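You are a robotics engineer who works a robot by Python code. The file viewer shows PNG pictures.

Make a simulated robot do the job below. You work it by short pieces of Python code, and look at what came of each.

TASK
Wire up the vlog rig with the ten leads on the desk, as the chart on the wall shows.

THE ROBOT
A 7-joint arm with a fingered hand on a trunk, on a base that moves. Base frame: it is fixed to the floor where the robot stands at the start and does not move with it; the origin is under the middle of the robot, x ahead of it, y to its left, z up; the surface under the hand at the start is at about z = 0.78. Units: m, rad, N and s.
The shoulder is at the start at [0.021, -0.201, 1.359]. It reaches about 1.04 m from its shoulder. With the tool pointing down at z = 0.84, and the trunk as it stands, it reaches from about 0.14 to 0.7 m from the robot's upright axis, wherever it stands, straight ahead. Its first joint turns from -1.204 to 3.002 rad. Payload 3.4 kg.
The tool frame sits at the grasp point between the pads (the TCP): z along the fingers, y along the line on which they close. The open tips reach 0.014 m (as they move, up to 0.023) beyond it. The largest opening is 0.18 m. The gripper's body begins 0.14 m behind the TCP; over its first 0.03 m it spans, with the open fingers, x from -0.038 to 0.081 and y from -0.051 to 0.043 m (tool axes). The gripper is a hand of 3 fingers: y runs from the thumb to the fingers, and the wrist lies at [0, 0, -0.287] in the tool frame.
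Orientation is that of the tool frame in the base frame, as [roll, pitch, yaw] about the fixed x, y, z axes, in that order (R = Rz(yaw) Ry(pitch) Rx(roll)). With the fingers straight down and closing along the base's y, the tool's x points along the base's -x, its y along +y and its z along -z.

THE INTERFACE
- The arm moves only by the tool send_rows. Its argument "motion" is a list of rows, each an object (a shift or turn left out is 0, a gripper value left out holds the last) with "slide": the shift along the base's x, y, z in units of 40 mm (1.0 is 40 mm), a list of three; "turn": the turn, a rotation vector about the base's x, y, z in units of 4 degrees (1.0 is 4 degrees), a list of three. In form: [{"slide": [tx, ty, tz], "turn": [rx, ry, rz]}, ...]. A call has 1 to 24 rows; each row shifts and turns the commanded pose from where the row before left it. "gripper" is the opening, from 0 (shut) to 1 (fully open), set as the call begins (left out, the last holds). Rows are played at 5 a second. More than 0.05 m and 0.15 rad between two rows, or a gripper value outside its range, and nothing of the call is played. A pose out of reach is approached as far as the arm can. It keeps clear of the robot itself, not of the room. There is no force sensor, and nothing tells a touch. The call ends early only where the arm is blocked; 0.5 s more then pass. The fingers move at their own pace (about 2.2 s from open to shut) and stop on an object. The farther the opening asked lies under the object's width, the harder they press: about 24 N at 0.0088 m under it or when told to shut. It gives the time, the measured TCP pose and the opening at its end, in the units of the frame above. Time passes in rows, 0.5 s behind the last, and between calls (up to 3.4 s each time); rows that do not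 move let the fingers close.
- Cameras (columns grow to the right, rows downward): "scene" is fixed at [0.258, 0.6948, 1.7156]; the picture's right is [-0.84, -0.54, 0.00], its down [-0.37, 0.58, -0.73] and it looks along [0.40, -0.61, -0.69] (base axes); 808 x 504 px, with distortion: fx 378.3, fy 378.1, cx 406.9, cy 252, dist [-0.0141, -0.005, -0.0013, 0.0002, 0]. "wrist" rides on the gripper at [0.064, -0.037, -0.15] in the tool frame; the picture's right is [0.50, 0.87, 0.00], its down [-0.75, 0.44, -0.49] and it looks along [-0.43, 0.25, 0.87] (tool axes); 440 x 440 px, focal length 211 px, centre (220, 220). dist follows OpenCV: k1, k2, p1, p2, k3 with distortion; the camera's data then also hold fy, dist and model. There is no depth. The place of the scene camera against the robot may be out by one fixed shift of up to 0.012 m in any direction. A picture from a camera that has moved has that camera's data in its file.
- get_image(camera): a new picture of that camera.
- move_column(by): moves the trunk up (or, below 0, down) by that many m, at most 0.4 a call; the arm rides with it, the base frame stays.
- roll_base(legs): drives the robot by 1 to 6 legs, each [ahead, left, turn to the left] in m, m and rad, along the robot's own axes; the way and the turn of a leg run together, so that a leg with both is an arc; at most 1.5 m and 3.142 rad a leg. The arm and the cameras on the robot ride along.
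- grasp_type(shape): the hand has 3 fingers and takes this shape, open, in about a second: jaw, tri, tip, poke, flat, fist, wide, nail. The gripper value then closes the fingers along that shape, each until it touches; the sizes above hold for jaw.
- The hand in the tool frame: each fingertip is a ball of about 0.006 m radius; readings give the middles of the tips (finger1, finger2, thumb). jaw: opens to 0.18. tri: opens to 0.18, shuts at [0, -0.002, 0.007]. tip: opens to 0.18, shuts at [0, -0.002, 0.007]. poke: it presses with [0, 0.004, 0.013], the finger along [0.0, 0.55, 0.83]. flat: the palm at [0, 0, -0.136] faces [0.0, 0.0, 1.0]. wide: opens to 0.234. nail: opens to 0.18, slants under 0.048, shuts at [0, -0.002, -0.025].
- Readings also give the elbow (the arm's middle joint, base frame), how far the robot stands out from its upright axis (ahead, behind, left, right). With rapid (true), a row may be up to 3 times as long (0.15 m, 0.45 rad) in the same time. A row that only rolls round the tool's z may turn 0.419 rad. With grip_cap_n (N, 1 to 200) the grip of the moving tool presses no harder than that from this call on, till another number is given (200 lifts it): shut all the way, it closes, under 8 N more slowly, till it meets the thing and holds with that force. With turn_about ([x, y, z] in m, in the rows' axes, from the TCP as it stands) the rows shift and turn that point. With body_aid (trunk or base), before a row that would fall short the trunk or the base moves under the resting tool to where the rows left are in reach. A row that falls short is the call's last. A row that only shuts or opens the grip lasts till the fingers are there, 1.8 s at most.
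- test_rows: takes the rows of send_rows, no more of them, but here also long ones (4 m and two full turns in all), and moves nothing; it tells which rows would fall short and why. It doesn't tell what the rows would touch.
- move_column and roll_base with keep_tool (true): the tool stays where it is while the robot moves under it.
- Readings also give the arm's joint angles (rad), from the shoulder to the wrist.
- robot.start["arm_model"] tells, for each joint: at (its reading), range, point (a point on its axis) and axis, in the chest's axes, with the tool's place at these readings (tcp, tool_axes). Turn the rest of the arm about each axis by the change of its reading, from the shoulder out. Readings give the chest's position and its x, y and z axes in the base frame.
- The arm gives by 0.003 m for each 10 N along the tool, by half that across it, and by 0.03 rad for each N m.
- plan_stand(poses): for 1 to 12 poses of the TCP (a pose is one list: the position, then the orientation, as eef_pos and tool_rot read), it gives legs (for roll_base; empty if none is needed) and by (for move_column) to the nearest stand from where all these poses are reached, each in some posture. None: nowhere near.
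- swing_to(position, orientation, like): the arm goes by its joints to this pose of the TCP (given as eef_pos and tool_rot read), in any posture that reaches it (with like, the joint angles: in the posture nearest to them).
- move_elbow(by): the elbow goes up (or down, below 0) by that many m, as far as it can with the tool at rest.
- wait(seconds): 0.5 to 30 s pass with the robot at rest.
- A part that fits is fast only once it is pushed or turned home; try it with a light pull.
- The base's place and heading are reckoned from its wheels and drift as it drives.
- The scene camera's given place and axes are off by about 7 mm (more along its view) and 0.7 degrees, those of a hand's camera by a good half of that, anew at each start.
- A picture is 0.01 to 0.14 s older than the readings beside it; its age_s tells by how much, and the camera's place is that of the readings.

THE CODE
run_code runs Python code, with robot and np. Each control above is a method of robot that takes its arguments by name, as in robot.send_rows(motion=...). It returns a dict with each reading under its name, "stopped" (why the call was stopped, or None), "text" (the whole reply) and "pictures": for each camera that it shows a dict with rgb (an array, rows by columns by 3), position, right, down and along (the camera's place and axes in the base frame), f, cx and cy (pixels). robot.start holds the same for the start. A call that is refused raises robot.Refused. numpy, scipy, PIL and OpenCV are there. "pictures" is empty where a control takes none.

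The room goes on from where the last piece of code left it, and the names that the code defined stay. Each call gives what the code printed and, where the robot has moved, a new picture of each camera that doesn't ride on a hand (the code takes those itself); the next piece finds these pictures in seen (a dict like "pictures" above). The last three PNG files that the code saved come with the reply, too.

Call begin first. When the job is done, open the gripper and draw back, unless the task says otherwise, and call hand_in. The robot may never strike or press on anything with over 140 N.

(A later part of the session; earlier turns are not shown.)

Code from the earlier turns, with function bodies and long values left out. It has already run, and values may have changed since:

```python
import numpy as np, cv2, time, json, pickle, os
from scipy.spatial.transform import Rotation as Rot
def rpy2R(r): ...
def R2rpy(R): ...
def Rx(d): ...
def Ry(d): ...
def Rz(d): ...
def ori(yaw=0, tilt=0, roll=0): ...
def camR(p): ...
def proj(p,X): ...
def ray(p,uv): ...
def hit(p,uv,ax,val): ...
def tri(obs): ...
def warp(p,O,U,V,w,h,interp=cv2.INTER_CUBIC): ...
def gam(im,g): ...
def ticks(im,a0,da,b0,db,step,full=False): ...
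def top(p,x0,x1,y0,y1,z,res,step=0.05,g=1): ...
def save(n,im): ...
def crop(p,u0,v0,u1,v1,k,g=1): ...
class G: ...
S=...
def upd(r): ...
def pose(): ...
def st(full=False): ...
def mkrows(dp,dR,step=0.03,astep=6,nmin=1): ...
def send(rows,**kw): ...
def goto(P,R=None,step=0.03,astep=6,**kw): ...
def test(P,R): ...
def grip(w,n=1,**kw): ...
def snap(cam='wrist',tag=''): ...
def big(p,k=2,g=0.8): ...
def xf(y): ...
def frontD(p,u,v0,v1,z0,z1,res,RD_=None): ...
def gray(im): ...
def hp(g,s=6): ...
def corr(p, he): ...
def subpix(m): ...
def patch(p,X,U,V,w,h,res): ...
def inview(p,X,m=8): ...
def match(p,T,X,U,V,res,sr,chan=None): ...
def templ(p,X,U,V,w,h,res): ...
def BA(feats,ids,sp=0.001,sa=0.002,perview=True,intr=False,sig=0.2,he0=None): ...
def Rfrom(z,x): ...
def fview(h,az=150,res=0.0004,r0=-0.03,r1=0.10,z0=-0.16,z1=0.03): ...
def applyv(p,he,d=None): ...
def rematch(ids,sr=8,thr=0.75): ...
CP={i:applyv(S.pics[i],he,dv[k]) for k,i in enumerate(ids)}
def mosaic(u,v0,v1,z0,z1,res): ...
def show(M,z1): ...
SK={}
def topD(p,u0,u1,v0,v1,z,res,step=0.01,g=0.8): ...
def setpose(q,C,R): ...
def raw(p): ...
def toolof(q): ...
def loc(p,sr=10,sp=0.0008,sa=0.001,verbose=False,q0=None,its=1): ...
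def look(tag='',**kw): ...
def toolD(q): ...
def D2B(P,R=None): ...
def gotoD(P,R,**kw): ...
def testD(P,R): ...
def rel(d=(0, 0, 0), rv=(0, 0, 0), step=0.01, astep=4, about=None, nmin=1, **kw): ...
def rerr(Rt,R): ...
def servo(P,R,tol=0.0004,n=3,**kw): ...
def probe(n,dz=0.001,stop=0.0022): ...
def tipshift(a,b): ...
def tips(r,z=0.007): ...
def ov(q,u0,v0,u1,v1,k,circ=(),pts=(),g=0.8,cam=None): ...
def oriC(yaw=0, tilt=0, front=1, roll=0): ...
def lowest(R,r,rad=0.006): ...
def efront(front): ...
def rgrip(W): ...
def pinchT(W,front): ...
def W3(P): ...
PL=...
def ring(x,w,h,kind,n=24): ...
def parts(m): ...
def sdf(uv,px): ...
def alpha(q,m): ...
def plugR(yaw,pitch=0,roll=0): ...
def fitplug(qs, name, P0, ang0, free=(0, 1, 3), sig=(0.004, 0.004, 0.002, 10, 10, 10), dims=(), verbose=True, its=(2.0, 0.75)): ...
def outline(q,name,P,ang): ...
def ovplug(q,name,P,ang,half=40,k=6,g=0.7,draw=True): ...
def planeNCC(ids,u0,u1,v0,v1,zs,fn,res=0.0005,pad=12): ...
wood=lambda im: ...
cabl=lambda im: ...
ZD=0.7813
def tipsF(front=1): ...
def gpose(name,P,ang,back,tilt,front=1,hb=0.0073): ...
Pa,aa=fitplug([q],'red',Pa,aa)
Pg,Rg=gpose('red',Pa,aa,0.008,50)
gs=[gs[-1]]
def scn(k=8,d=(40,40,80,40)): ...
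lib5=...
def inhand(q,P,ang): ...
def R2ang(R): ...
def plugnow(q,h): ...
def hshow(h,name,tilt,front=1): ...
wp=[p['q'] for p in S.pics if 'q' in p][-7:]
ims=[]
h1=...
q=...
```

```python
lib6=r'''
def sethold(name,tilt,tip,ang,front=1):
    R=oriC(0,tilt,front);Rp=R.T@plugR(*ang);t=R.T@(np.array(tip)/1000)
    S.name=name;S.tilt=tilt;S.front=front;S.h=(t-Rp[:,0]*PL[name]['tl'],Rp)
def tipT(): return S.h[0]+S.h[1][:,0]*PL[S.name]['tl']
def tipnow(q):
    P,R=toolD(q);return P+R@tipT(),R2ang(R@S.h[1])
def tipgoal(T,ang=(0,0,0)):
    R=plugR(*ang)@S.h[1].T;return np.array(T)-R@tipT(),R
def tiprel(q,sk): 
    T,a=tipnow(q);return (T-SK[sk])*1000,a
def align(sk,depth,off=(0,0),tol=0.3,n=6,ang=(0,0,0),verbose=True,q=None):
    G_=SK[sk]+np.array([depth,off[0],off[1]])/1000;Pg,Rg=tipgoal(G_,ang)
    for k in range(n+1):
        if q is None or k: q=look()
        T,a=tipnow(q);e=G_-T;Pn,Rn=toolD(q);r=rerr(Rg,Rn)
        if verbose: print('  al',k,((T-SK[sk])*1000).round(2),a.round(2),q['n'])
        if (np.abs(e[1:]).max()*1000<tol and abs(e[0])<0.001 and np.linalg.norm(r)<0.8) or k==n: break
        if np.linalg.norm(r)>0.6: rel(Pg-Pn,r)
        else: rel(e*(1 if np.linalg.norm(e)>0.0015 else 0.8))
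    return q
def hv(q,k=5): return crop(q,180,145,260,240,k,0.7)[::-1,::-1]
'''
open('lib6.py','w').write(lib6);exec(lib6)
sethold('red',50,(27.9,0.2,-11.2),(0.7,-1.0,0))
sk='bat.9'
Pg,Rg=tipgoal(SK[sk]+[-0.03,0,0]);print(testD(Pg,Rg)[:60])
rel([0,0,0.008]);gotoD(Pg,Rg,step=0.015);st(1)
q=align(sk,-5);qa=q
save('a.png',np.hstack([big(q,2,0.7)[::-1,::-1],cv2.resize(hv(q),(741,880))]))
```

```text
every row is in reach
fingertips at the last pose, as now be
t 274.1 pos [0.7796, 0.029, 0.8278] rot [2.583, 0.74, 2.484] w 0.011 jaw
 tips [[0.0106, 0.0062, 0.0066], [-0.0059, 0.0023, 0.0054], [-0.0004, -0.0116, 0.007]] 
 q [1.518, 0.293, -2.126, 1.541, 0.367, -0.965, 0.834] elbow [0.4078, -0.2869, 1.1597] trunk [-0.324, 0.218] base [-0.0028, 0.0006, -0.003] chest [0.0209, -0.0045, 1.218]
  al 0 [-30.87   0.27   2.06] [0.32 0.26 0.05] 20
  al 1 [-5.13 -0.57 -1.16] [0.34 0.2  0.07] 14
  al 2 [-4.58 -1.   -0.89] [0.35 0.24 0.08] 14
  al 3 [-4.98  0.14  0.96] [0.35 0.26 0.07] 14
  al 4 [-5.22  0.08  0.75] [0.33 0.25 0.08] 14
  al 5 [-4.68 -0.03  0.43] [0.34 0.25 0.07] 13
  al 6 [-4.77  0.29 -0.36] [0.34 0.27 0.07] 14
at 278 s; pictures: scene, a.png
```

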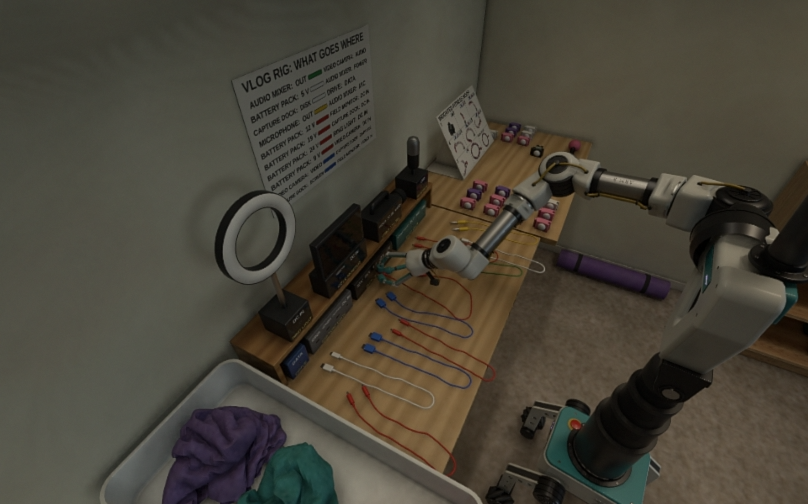

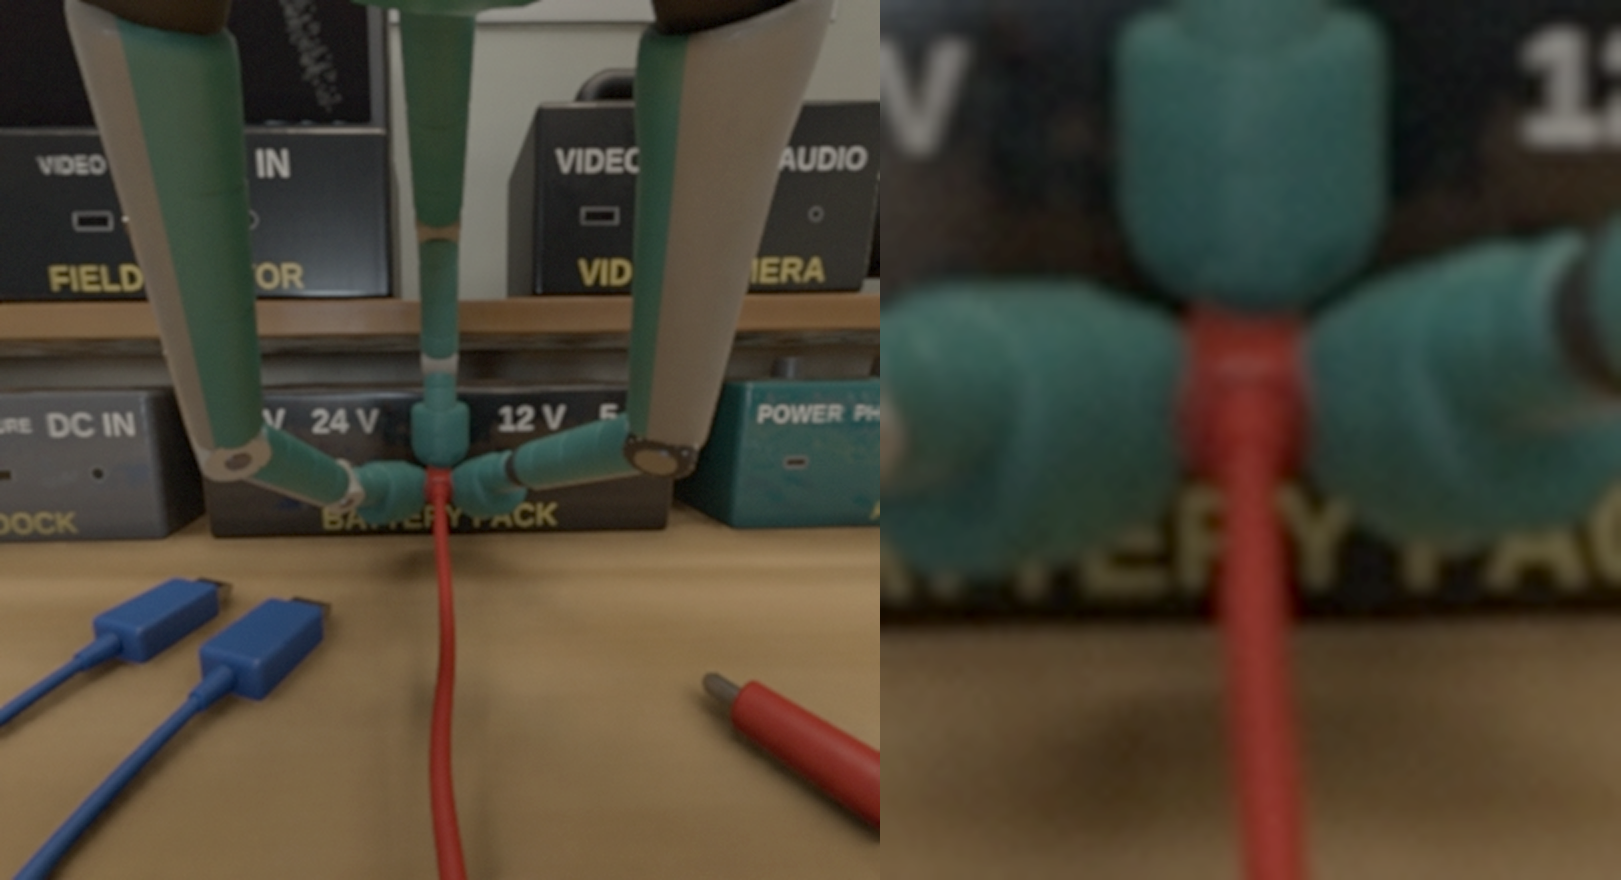

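```python
def pshift(a,b,box=(210,187,230,206)):
    u0,v0,u1,v1=box;m=PL[S.name]
    fa=alphaS(a);fb=alphaS(b)
    r=subpix(cv2.matchTemplate(fb[v0-8:v1+8,u0-8:u1+8],fa[v0:v1,u0:u1],cv2.TM_CCOEFF_NORMED))
    return np.array([np.nan]*3) if r is None else np.round([r[0]-8,r[1]-8,r[2]],2)
def alphaS(q):
    I=q['rgb'].astype(np.float32);n=S.name
    if n=='red': return I[...,0]-1.3*I[...,1]
    if n=='blue': return I[...,2]-I[...,1]
    if n=='green': return I[...,1]-0.5*I[...,0]-0.8*I[...,2]
    if n=='yellow': return I[...,0]-1.6*I[...,2]
    return I[...,0]+I[...,2]-I[...,1]
print(pshift(wp[-1],qa))
seq=[qa];q=qa
for k in range(6):
    e,a=tiprel(q,sk)
    rel([0.0017,-e[1]*0.0005,-e[2]*0.0005]);q=look();seq.append(q);e,a=tiprel(q,sk);s_=pshift(qa,q)
    print(k,e.round(2),a.round(2),s_,S.r['width'],tipsF())
    if not np.abs(s_[:2]).max()<1.5: break
save('a.png',np.hstack([hv(x,4) for x in seq[-5:]]))
```

```text
[1.12 0.21 0.99]
0 [-3.2   0.43 -0.29] [0.36 0.31 0.07] [-0.03 -0.15  1.  ] 0.0102 [[-5.8, -12.3, 6.6], [6.3, 1.0, 5.4], [-4.9, 10.1, 7.1]]
1 [-2.18 -0.6  -0.55] [0.33 0.29 0.07] [ 0.   -0.15  1.  ] 0.0102 [[-5.8, -12.3, 6.6], [6.3, 1.0, 5.4], [-4.9, 10.1, 7.1]]
2 [-0.35  0.17 -0.83] [0.35 0.2  0.05] [ 0.07 -0.16  1.  ] 0.0102 [[-5.8, -12.3, 6.6], [6.3, 1.0, 5.4], [-4.9, 10.1, 7.1]]
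3 [ 0.5  -0.12 -0.89] [0.36 0.22 0.07] [-0.37 -0.44  0.99] 0.0102 [[-6.1, -10.6, 7.1], [6.3, 1.0, 5.4], [-4.9, 10.1, 7.1]]
4 [ 2.64  0.11 -0.53] [0.39 0.16 0.11] [-0.57 -0.6   0.98] 0.0128 [[-6.9, -10.2, 6.2], [6.0, -0.1, 5.1], [-5.4, 9.6, 6.1]]
5 [3.57 0.89 0.41] [0.38 0.16 0.15] [-0.61 -1.34  0.97] 0.0129 [[-5.1, -10.8, 6.6], [6.0, -0.1, 5.1], [-5.4, 9.6, 6.1]]
at 282 s; pictures: scene, a.png
```

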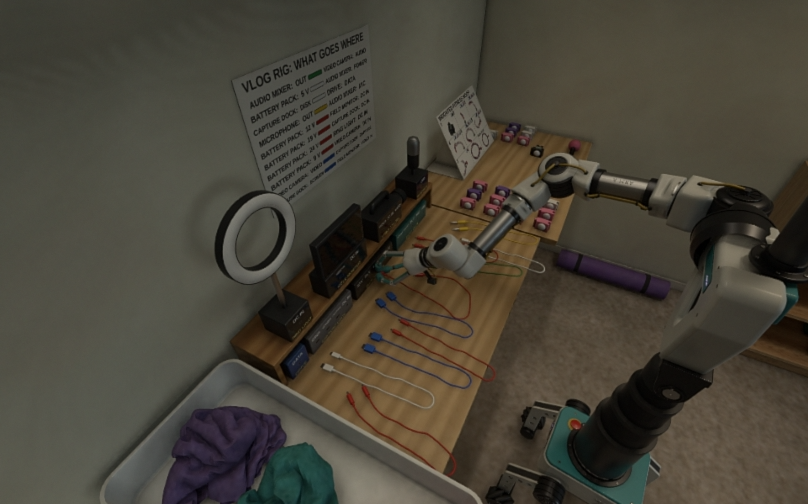

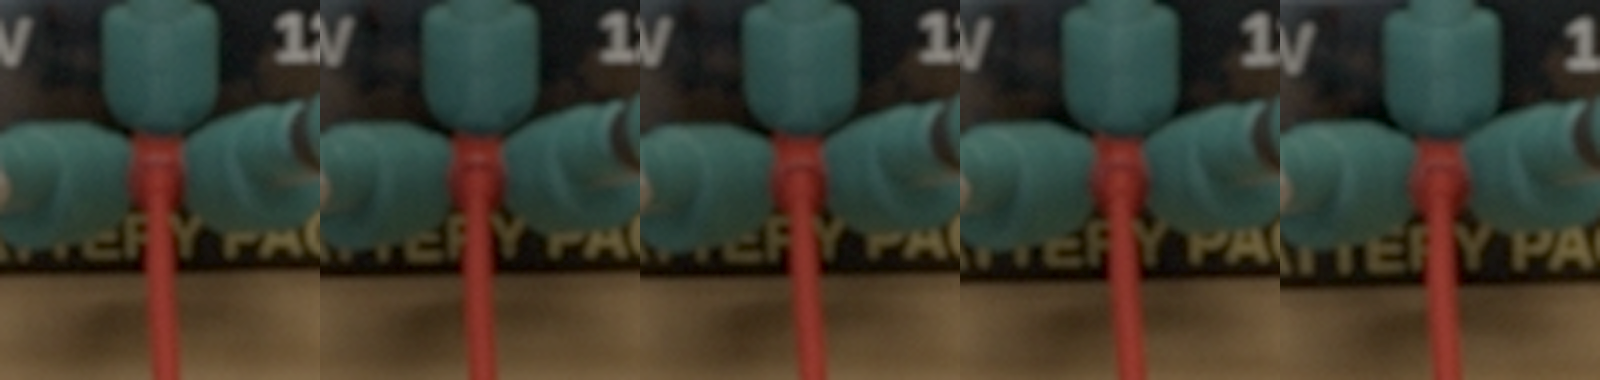

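```python
for k in range(5):
    e,a=tiprel(q,sk)
    rel([0.0017,-e[1]*0.0005,-(e[2]+0.5)*0.0005]);q=look();seq.append(q);e,a=tiprel(q,sk);s_=pshift(qa,q)
    print(k,e.round(2),a.round(2),s_,S.r['width'],tipsF())
    if not np.abs(s_[:2]).max()<2.5: break
save('a.png',np.hstack([hv(x,4) for x in seq[-5:]]));save('b.png',scn())
```

```text
0 [ 7.06 -0.32  0.45] [0.36 0.23 0.1 ] [nan nan nan] 0.0088 [[-3.7, -8.5, 6.3], [6.0, -0.1, 5.1], [-4.5, 7.4, 6.7]]
at 282 s; pictures: scene, a.png, b.png
```

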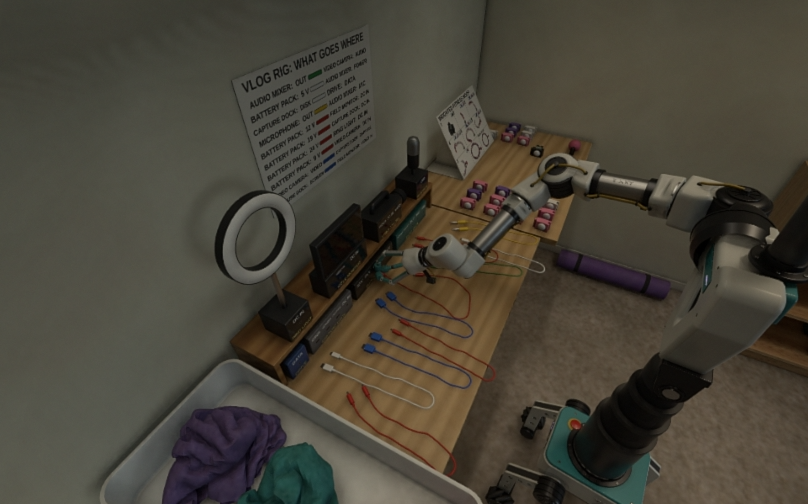

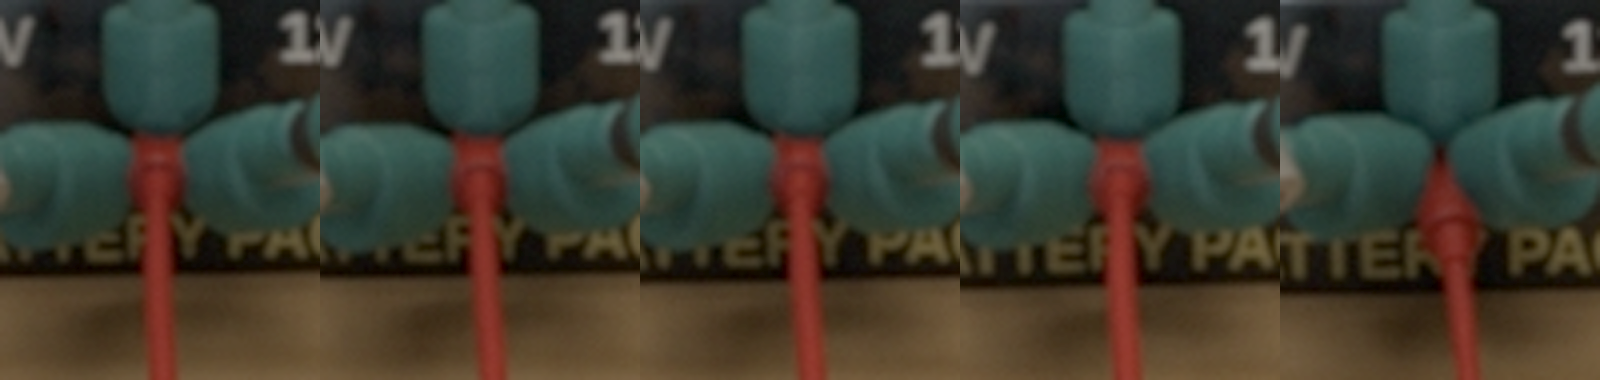

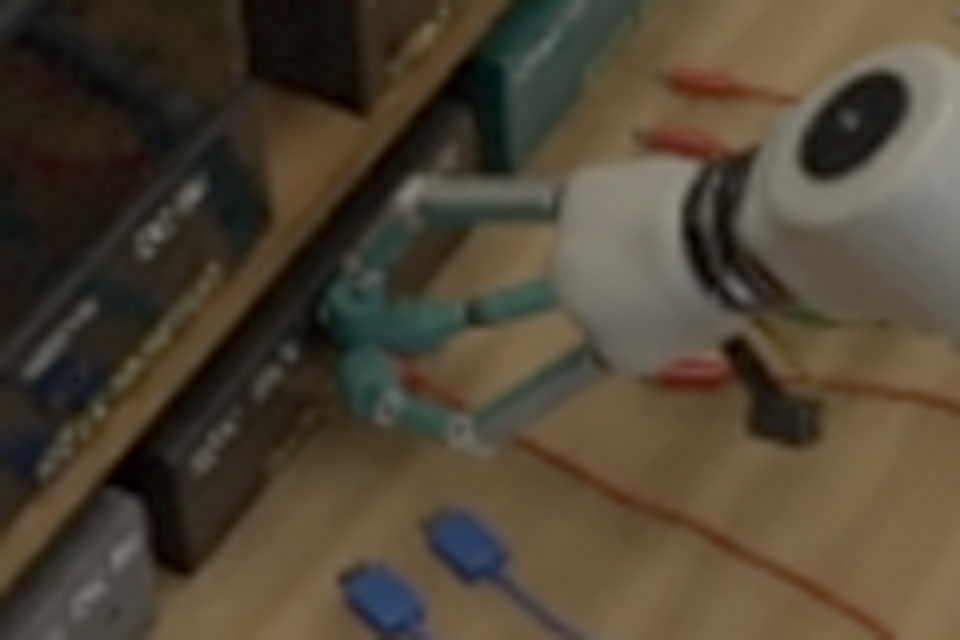

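```python
P,a=fitplug([q],'red',SK[sk]+[-0.007,0,-0.002],(0,15,0),free=(0,1,2,3,4),sig=(.003,.003,.003,8,15,5));print((P-SK[sk])*1000,(P+plugR(*a)[:,0]*.009-SK[sk])*1000)
i1=ovplug(q,'red',P,a,30,6)[::-1,::-1]
grip(0.028,n=3);q1=look();rel([-0.015,0,0.015]);q2=look()
save('a.png',np.hstack([i1,cv2.resize(hv(q1),(303,360)),crop(q2,170,110,270,230,3,0.7)[::-1,::-1]]));save('b.png',scn())
```

```text
fit red [817.52 -42.6  816.89   7.96  14.69   0.  ]  rms 0.116
[-20.8203   0.6805   0.1753] [-12.1985   1.8865   2.4578]
at 285 s; pictures: scene, a.png, b.png
```

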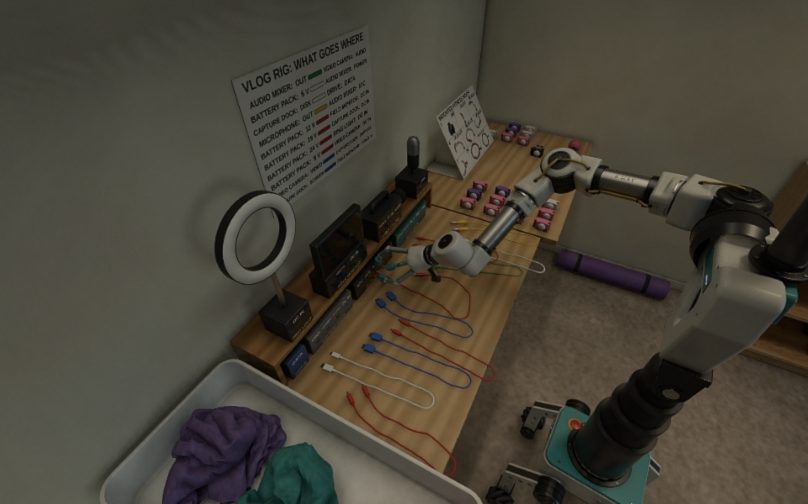

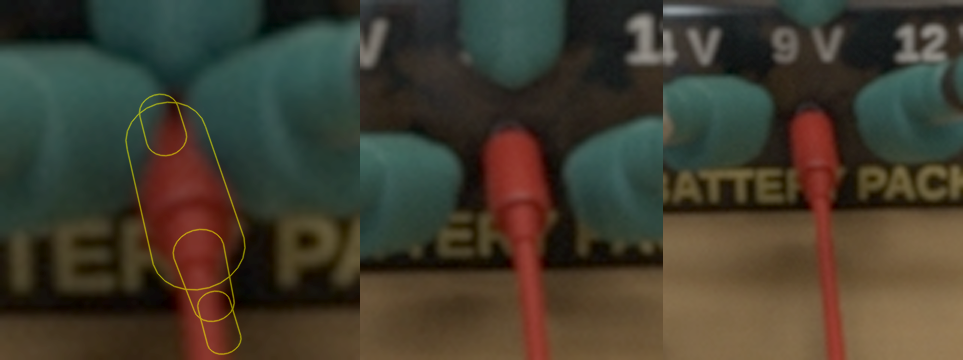

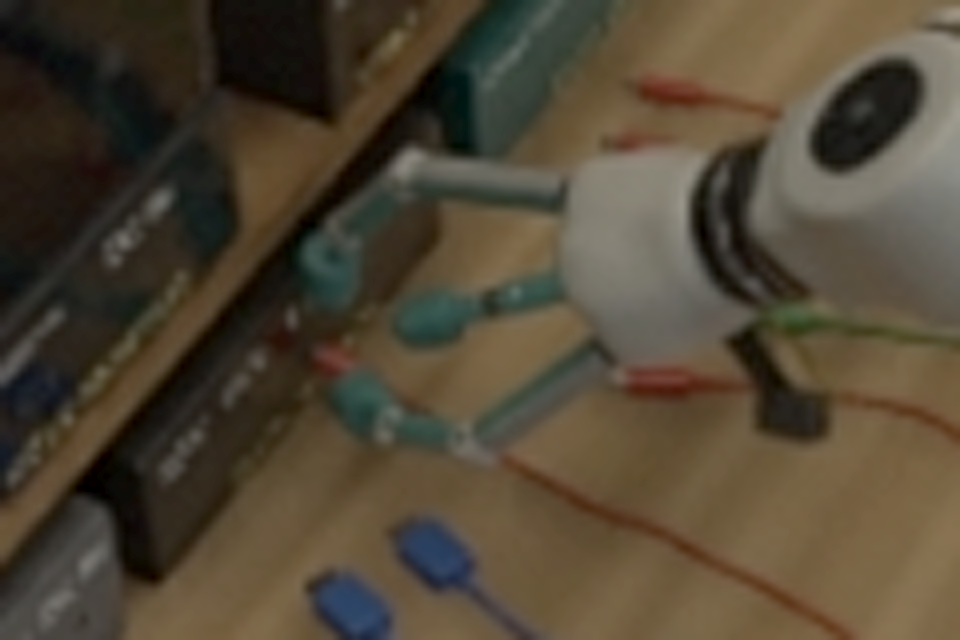

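```python
rel([-0.02,0,0.02]);grip(0.09,n=2)
v=SK[sk][1];vs=[]
for P_,R_ in (([0.765,v,0.88],oriC(0,15,1)),([0.765,v+0.0,0.865],oriC(45,30,1))):
    t=testD(P_,R_)
    if t.startswith('every'): gotoD(P_,R_);vs.append(look())
    else: print(t[:200])
P,a=fitplug(vs+[q2],'red',SK[sk]+[-0.006,0,-0.001],(0,10,0),free=(0,1,2,3,4),sig=(.005,.005,.005,10,15,5));print((P-SK[sk])*1000,(P+plugR(*a)[:,0]*.009-SK[sk])*1000)
save('a.png',np.vstack([np.hstack([ovplug(x,'red',P,a,30,8,0.55,d)[::-1,::-1] for x in vs+[q2]]) for d in (0,1)]));print([x['n'] for x in vs])
```

```text
fit red [829.22 -43.4  818.89   4.93  25.06   0.  ]  rms 0.250
[-9.1228 -0.1236  2.1793] [-1.      0.5776  5.9908]
[16, 18]
at 292 s; pictures: scene, a.png
```

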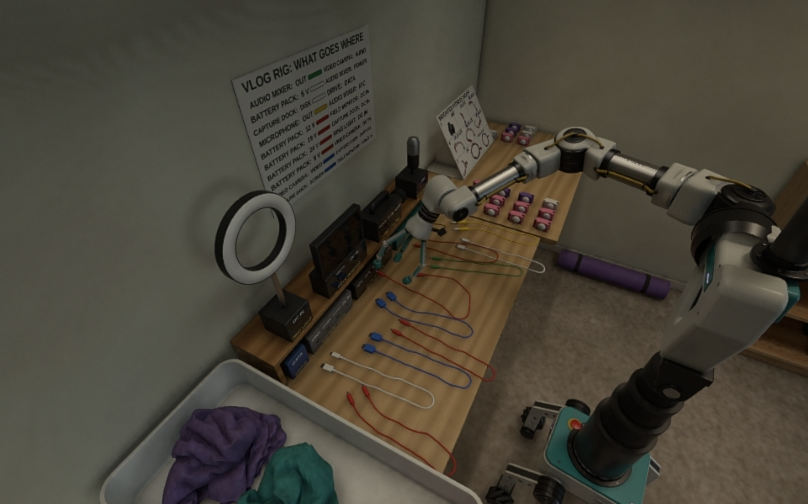

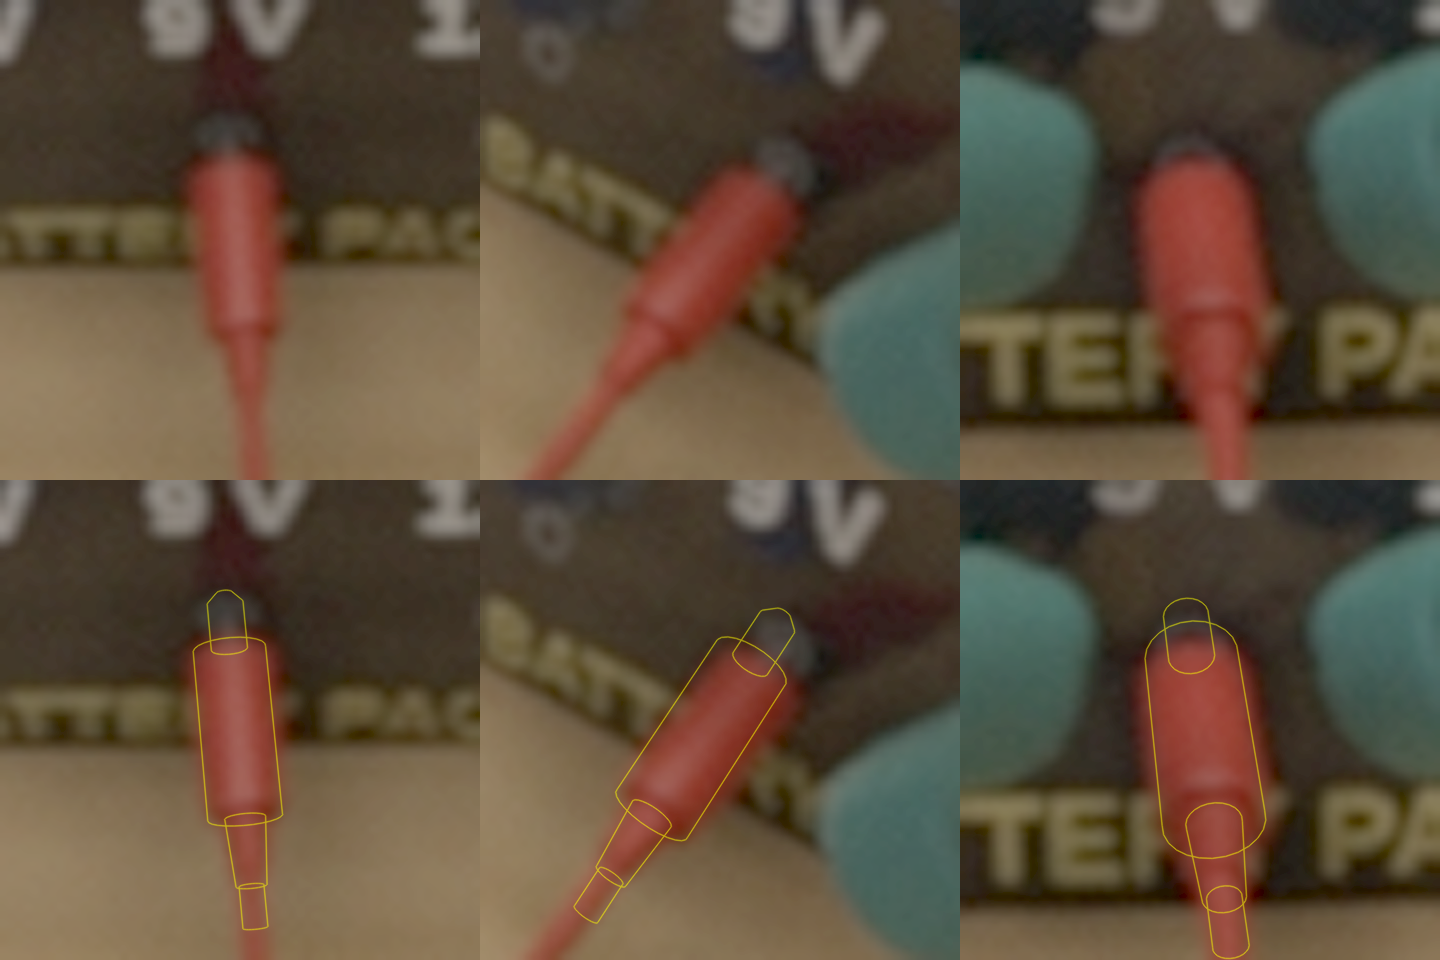

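```python
lib7=r'''
def feat(I,name):
    R,G,B=[I[...,k].astype(np.float32) for k in range(3)]
    if name=='red': return R-1.3*G,35
    if name=='blue': return B-1.0*np.maximum(G,0.75*R)+0.0,18
    if name=='green': return G-np.maximum(0.85*R,1.15*B),15
    if name=='yellow': return np.minimum(R,1.25*G)-2.1*B,40
    return np.minimum(R,B)-0.5*np.minimum(R,140)*1.0,40
def alpha(q,m):
    name=m['name'];I=q['rgb'].astype(float);f,fl=feat(I,name)
    top_=np.maximum(cv2.dilate(cv2.GaussianBlur(f,(0,0),0.6),np.ones((5,5))),fl)
    if name=='blue':
        bg=np.minimum(cv2.erode(cv2.GaussianBlur(f,(0,0),0.6),np.ones((5,5))),0);a=np.clip((f-bg)/(top_-bg),0,1)
    else: a=np.clip(f/top_,0,1)
    s=I.sum(2)+6;c=np.stack([(I[...,0]-I[...,1])/s,(I[...,1]-I[...,2])/s],-1)
    teal=(np.linalg.norm(c-[-0.185,0.045],axis=-1)<0.07)
    teal=cv2.morphologyEx(teal.astype(np.uint8),cv2.MORPH_OPEN,np.ones((3,3)))
    teal=cv2.dilate(teal,cv2.getStructuringElement(cv2.MORPH_ELLIPSE,(5,5)))>0
    return a,(~teal)*1.0
for k in PL: PL[k]['name']=k
'''
open('lib7.py','w').write(lib7);exec(lib7)
qs=[CP[i] for i in (51,52,53,55,56,57,58,59,23,24)]
P,a=fitplug(qs,'red',[0.687,-0.0655,0.787],(2,0,0),free=(0,1,2,3,4),dims=('W','L'))
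P,a=fitplug([CP[i] for i in (51,54,55,56,57,59,60,26,25)],'blue',[0.7645,0.003,0.787],(-20,0,0),free=(0,1,2,3,4,5),dims=('W','L','H'))
P,a=fitplug([CP[i] for i in (56,60,21,20,53,54)],'green',[0.697,-0.171,0.7865],(20,0,0),free=(0,1,2,3,4),dims=('W','L'))
P,a=fitplug(vs+[q2],'red',SK[sk]+[-0.006,0,-0.002],(3,20,0),free=(0,1,2,3,4),sig=(.005,.005,.005,10,15,5));print((P-SK[sk])*1000,(P+plugR(*a)[:,0]*.009-SK[sk])*1000)
save('a.png',np.vstack([np.hstack([ovplug(x,'red',P,a,30,6,0.55,d)[::-1,::-1] for x in vs+[q2]]) for d in (1,)]))
```

```text
fit red [687.07 -64.82 786.91   1.71   0.32   0.  ] {'W': np.float64(11.1), 'L': np.float64(25.71)} rms 0.118
fit blue [762.25   3.26 787.31 -20.25   0.1   -1.03] {'W': np.float64(20.26), 'L': np.float64(26.48), 'H': np.float64(10.7)} rms 0.132
fit green [ 696.15 -171.53  786.67   19.62    0.51    0.  ] {'W': np.float64(9.44), 'L': np.float64(25.14)} rms 0.095
fit red [830.75 -44.   815.87   3.16  18.21   0.  ]  rms 0.162
[-7.5895 -0.7225 -0.8476] [ 0.9466 -0.2511  1.9654]
at 292 s; pictures: a.png
```

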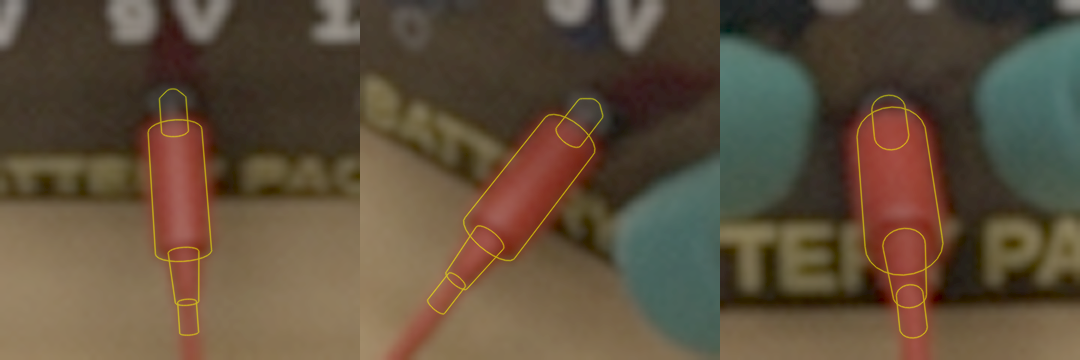

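```python
lib7=lib7.replace("R,G,B=[I[...,k].astype(np.float32) for k in range(3)]","R,G,B=[(255*(I[...,k]/255.)**2.2).astype(np.float32) for k in range(3)]")
lib7=lib7.replace("return R-1.3*G,35","return R-1.85*G,14").replace("return B-1.0*np.maximum(G,0.75*R)+0.0,18","return B-0.45*G-0.0*R,10").replace("return G-np.maximum(0.85*R,1.15*B),15","return G-np.maximum(0.6*R,1.3*B),8").replace("return np.minimum(R,1.25*G)-2.1*B,40","return np.minimum(R,1.8*G)-4.8*B,20").replace("return np.minimum(R,B)-0.5*np.minimum(R,140)*1.0,40","return np.minimum(R,B)-0.21*R,25").replace("if name=='blue':\n        bg","if name=='none':\n        bg")
open('lib7.py','w').write(lib7);exec(lib7)
P,a=fitplug(qs,'red',[0.687,-0.0655,0.787],(2,0,0),free=(0,1,2,3,4),dims=('W','L'))
P,a=fitplug([CP[i] for i in (51,54,55,56,57,59,60,26,25)],'blue',[0.7645,0.003,0.787],(-20,0,0),free=(0,1,2,3,4,5),dims=('W','L','H'))
P,a=fitplug([CP[i] for i in (56,60,21,20,53,54)],'green',[0.697,-0.171,0.7865],(20,0,0),free=(0,1,2,3,4),dims=('W','L'))
P,a=fitplug(vs+[q2],'red',SK[sk]+[-0.006,0,-0.002],(3,20,0),free=(0,1,2,3,4),sig=(.005,.005,.005,10,15,5));print((P-SK[sk])*1000,(P+plugR(*a)[:,0]*.009-SK[sk])*1000)
im0=np.hstack([ovplug(x,'red',P,a,30,6,0.55,1)[::-1,::-1] for x in vs+[q2]])
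Cc=P-plugR(*a)[:,0]*0.014
R63=oriC(0,63,1);Pg=Cc-R63@[0,0,0.007]
grip(0.034,n=2)
gotoD(Pg+[-0.04,0,0.04],R63);gotoD(Pg+[-0.02,0,0.012],R63);q=servo(Pg+[0,0,0.003],R63,n=2);q=servo(Pg,R63,n=3);print((toolD(q)[0]-Pg)*1000,Pg);st(1)
save('a.png',np.hstack([im0,cv2.resize(hv(q),(303,360))]));save('b.png',scn())
```

```text
fit red [686.59 -64.81 787.78   1.84  -0.25   0.  ] {'W': np.float64(10.63), 'L': np.float64(24.81)} rms 0.174
fit blue [761.63   3.19 792.09 -20.45   5.38   3.6 ] {'W': np.float64(19.75), 'L': np.float64(26.45), 'H': np.float64(-0.0)} rms 0.155
fit green [ 695.92 -171.6   787.43   19.45   -0.44    0.  ] {'W': np.float64(9.17), 'L': np.float64(24.79)} rms 0.169
fit red [830.89 -43.7  814.26   4.06  12.07   0.  ]  rms 0.167
[-7.4517 -0.4226 -2.4569] [ 1.3273  0.2007 -0.5752]
[-0.2718  0.8682 -0.5969] [ 0.811  -0.0447  0.8145]
t 300.5 pos [0.8108, 0.0332, 0.8118] rot [2.37, 0.884, 2.332] w 0.0337 jaw
 tips [[0.0203, 0.0108, 0.007], [-0.0202, 0.0127, 0.0066], [0.0006, -0.0225, 0.0072]] 
 q [1.148, 0.302, -1.758, 1.333, -0.093, -0.958, 0.702] elbow [0.3671, -0.2847, 1.0414] trunk [-0.324, 0.218] base [-0.0029, 0.0006, -0.003] chest [0.0212, -0.0031, 1.2181]
at 301 s; pictures: scene, a.png, b.png
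```

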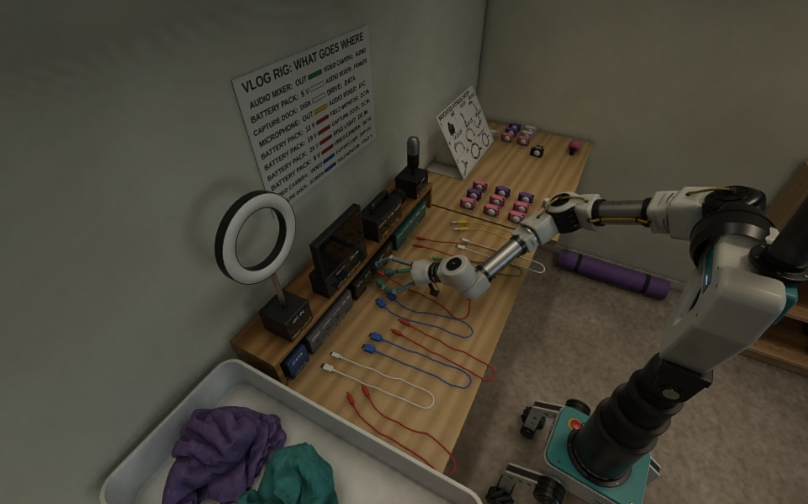

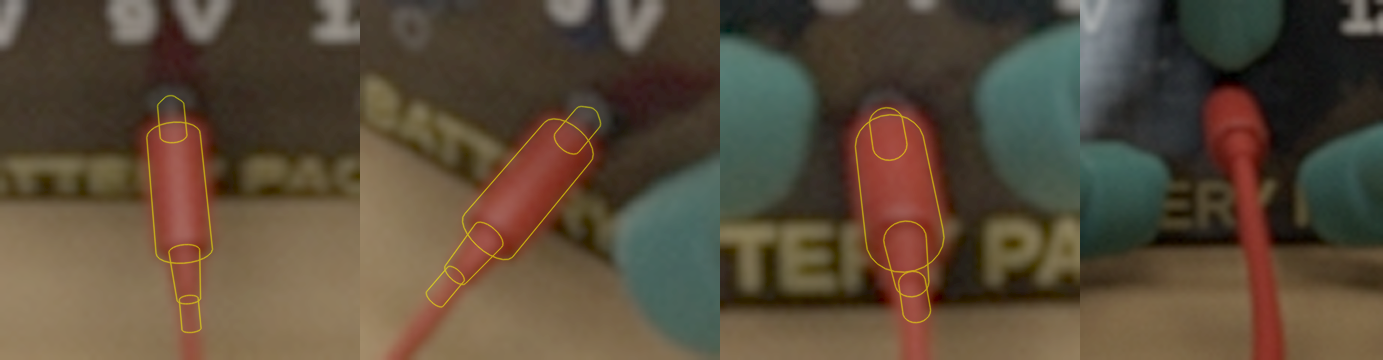

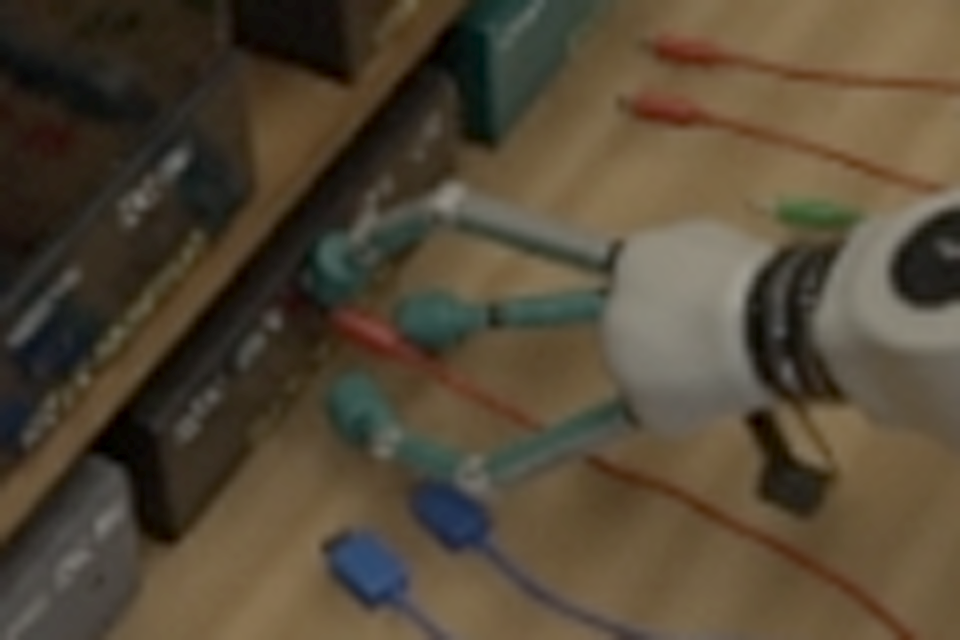

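```python
lib7=open('lib7.py').read()
lib7=lib7.replace("R,G,B=[(255*(I[...,k]/255.)**2.2).astype(np.float32) for k in range(3)]","R,G,B=[I[...,k].astype(np.float32) for k in range(3)]").replace("return R-1.85*G,14","return R-1.3*G,35").replace("return B-0.45*G-0.0*R,10","return B-1.0*np.maximum(G,0.75*R),18").replace("return G-np.maximum(0.6*R,1.3*B),8","return G-np.maximum(0.85*R,1.15*B),15").replace("return np.minimum(R,1.8*G)-4.8*B,20","return np.minimum(R,1.25*G)-2.1*B,40").replace("return np.minimum(R,B)-0.21*R,25","return np.minimum(R,B)-0.5*np.minimum(R,140),40").replace("if name=='none':","if name=='blue':")
open('lib7.py','w').write(lib7);exec(lib7)
q0=q
def rep(q,ref): 
    P,R=toolD(q);print(((P+R@[0,0,0.007]-ref)*1000).round(2),S.r['width'],tipsF(),q['n'])
grip(0.016,n=3,grip_cap_n=5);qa=look();rep(qa,SK[sk])
grip(0.0,n=4,grip_cap_n=12);qb=look();rep(qb,SK[sk])
P,R=toolD(qb);e=SK[sk]-(P+R@[0,0,0.007])
rel([0.0005,e[1],e[2]],step=0.002);qc=look();rep(qc,SK[sk])
save('a.png',np.hstack([hv(x,5) for x in (q0,qa,qb,qc)]));save('b.png',scn())
```

```text
[-21.48  -0.94  -5.42] 0.0178 [[-5.5, -10.0, 5.8], [13.2, -1.0, 5.5], [-6.4, 11.2, 5.8]] 13
[-21.6   -0.62  -3.64] 0.017 [[-5.2, -9.6, 6.2], [11.8, -1.0, 5.5], [-5.2, 10.3, 4.6]] 12
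[-21.74  -0.41  -1.93] 0.0169 [[-5.2, -9.6, 6.2], [8.9, -0.9, 5.2], [-5.2, 10.3, 4.6]] 14
at 304 s; pictures: scene, a.png, b.png
```

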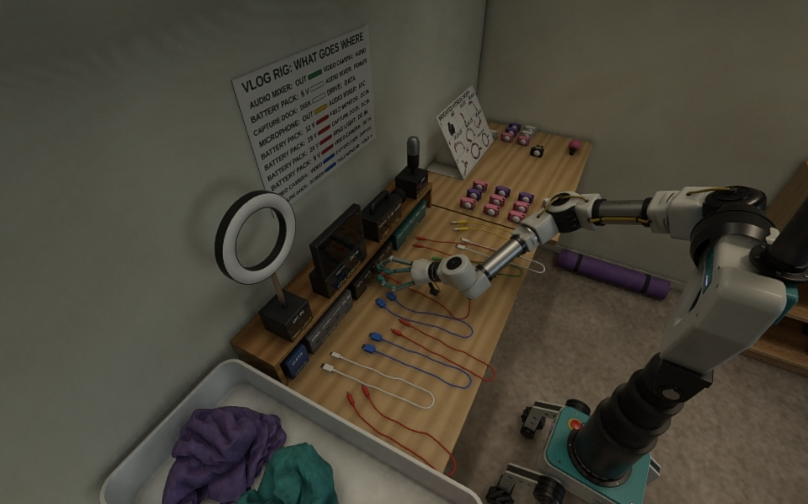

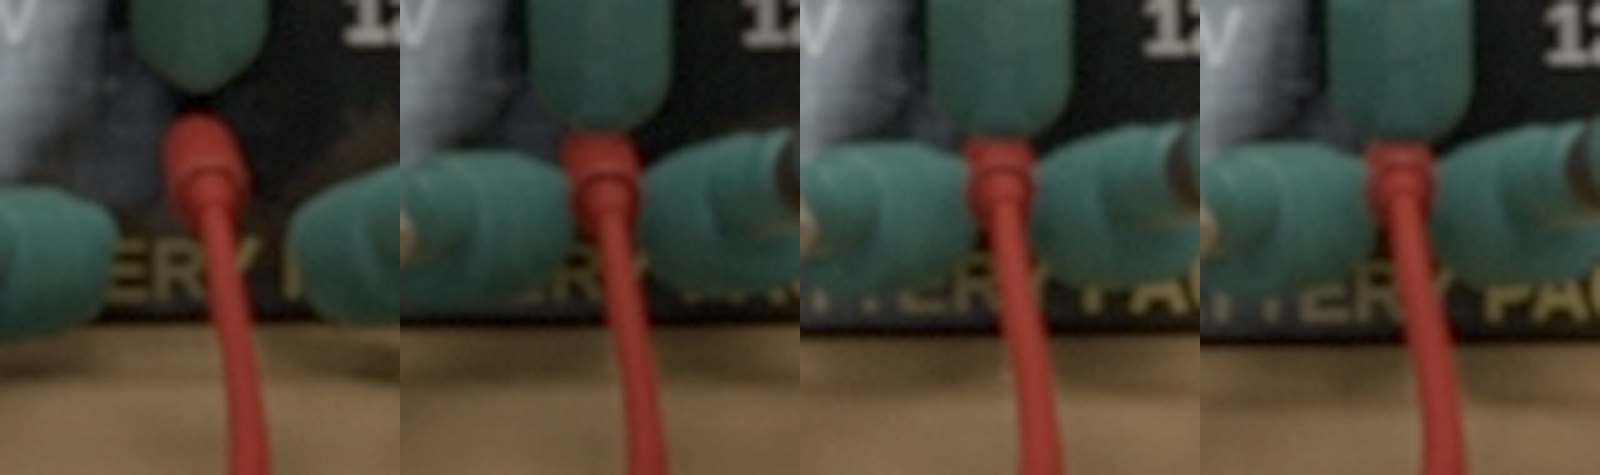

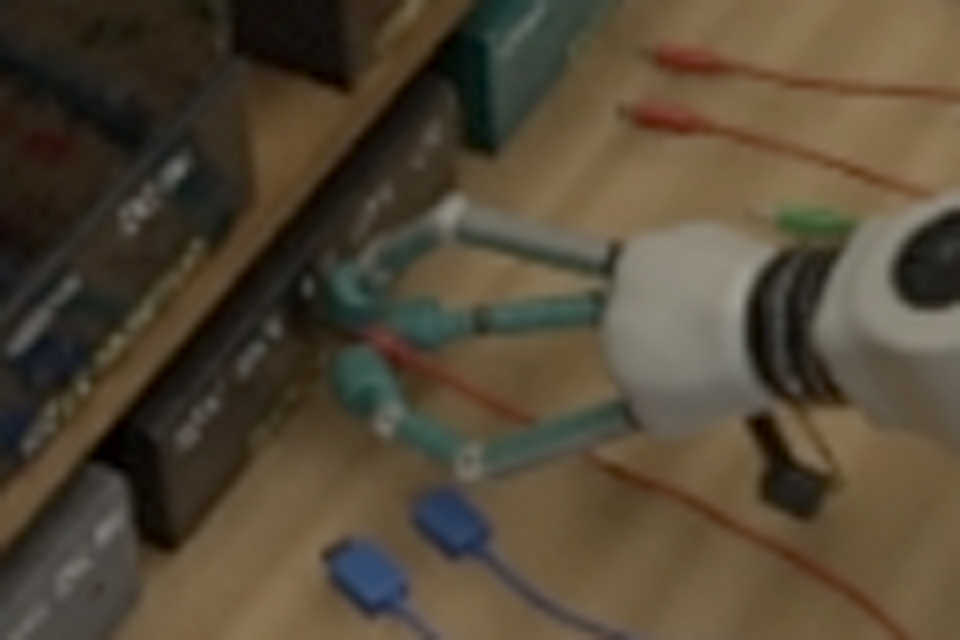

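```python
def ctr(q): 
    P,R=toolD(q);return (P+R@[0,0,0.007]-SK[sk])*1000
seq=[];q=qc
for k in range(2):
    e=ctr(q);rel([0,-e[1]/1000,-e[2]/1000]);q=look();rep(q,SK[sk])
seq.append(q);u0=ctr(q)[0]
for k in range(1,7):
    e=ctr(q);rel([0.0017,-e[1]/2000,-e[2]/2000]);q=look();seq.append(q);print('cmd %.1f'%(u0+1.7*k),pshift(seq[0],q,(208,192,232,218)),end=' ');rep(q,SK[sk])
save('a.png',np.hstack([hv(x,3) for x in seq]));save('b.png',scn())
```

```text
[-21.45  -0.26  -0.16] 0.0163 [[-5.2, -9.6, 6.2], [8.0, -1.1, 5.0], [-5.1, 9.8, 6.4]] 13
[-21.53  -0.38   0.5 ] 0.0161 [[-5.3, -8.7, 6.6], [7.4, -0.2, 5.2], [-5.1, 9.8, 6.4]] 14
cmd -19.8 [ 0.17 -0.07  1.  ] [-20.97   0.13   0.57] 0.0161 [[-5.8, -9.0, 5.3], [7.4, -0.2, 5.2], [-5.1, 9.8, 6.4]] 14
cmd -18.1 [-0.21 -0.11  0.99] [-19.66   0.12  -0.23] 0.0166 [[-5.8, -9.0, 5.3], [8.4, -0.3, 4.1], [-5.1, 9.8, 6.4]] 14
cmd -16.4 [-0.32 -0.32  0.99] [-19.36   0.27  -0.22] 0.0174 [[-7.8, -8.1, 5.3], [8.4, -0.3, 4.1], [-5.1, 9.8, 6.4]] 13
cmd -14.7 [-0.83 -0.86  0.99] [-18.29   0.46   0.32] 0.0172 [[-7.8, -8.1, 5.3], [8.4, -0.3, 4.1], [-5.8, 10.4, 6.2]] 13
cmd -13.0 [-0.83 -0.84  0.99] [-17.72   0.76   0.43] 0.0171 [[-7.8, -8.1, 5.3], [8.4, -0.3, 4.1], [-5.8, 10.4, 6.2]] 12
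cmd -11.3 [-1.15 -0.72  0.99] [-16.95   0.94   0.52] 0.0169 [[-7.8, -8.1, 5.3], [6.7, 1.1, 4.4], [-5.8, 10.4, 6.2]] 12
at 308 s; pictures: scene, a.png, b.png
```

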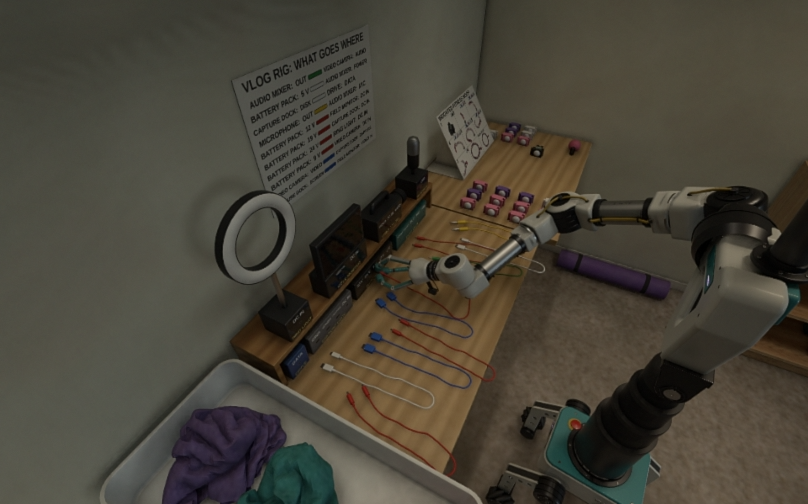

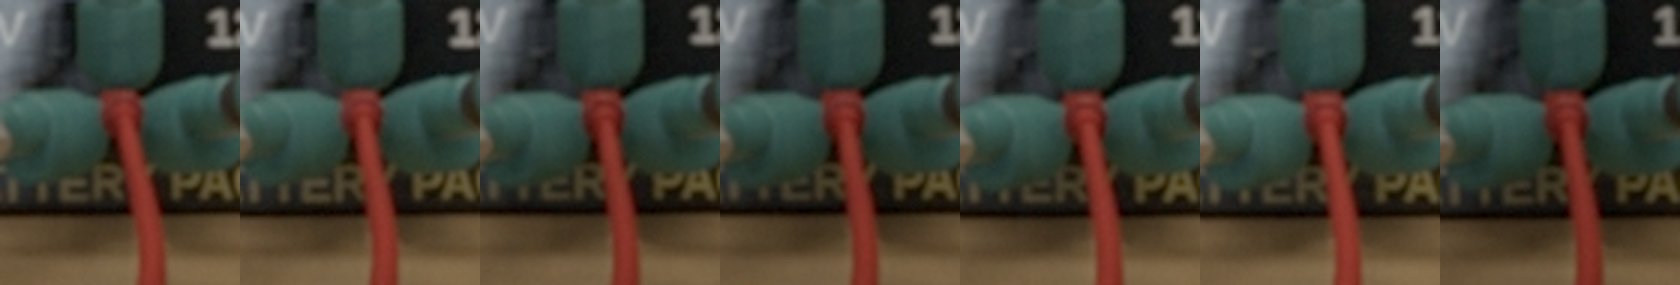

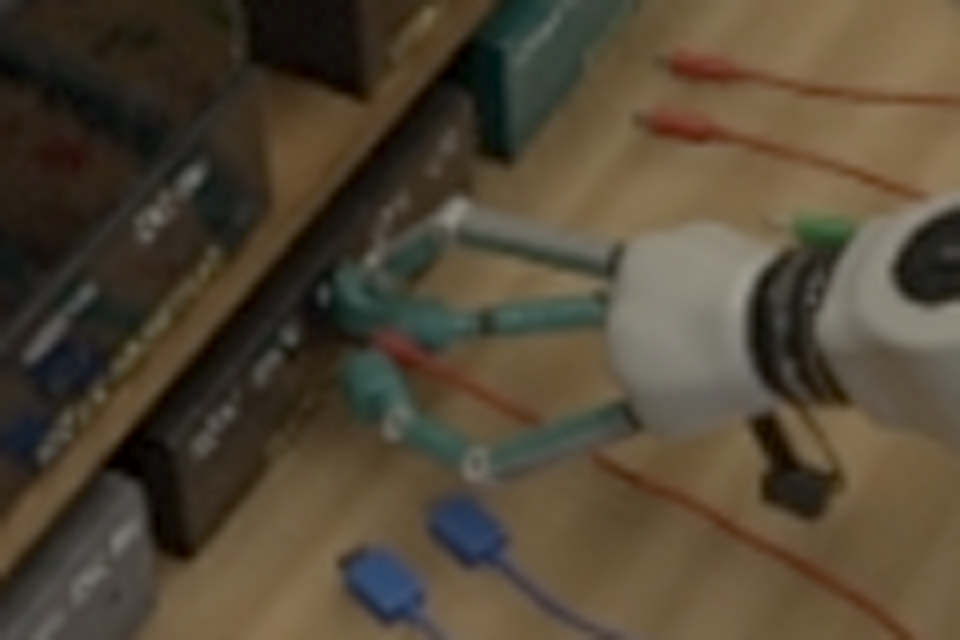

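```python
rel([-0.0055,0,0]);q=look();rep(q,SK[sk])
grip(0.034,n=3);qo=look();rel([-0.02,0,0.012]);rel([-0.02,0,0.03]);grip(0.09,n=2)
def inspect(sk,name,views=((0,15),(45,30)),fit=True,ang0=(0,3,0),d0=-0.003):
    vs=[]
    for yaw,t in views:
        R_=oriC(yaw,t,1);P_=SK[sk]+[-0.073,0,0.06]
        tt=testD(P_,R_)
        if tt.startswith('every'): gotoD(P_,R_);vs.append(look())
        else: print(tt[:200])
    return vs
vs=inspect(sk,'red')
P,a=fitplug(vs+[qo],'red',SK[sk]+[-0.003,0,-0.000],(0,5,0),free=(0,1,2,3,4),sig=(.005,.005,.005,10,15,5));print((P-SK[sk])*1000,(P+plugR(*a)[:,0]*.009-SK[sk])*1000)
save('a.png',np.vstack([np.hstack([ovplug(x,'red',P,a,30,7,0.55,d)[::-1,::-1] for x in vs+[qo]]) for d in (0,1)]))
```

```text
[-17.91   0.59   0.11] 0.0165 [[-7.8, -8.1, 5.3], [8.7, 0.1, 5.0], [-5.8, 10.4, 6.2]] 13
fit red [832.83 -43.66 817.56   0.86   9.64   0.  ]  rms 0.162
[-5.5087 -0.3816  0.8429] [ 3.3631 -0.249   2.3506]
at 319 s; pictures: scene, a.png
```

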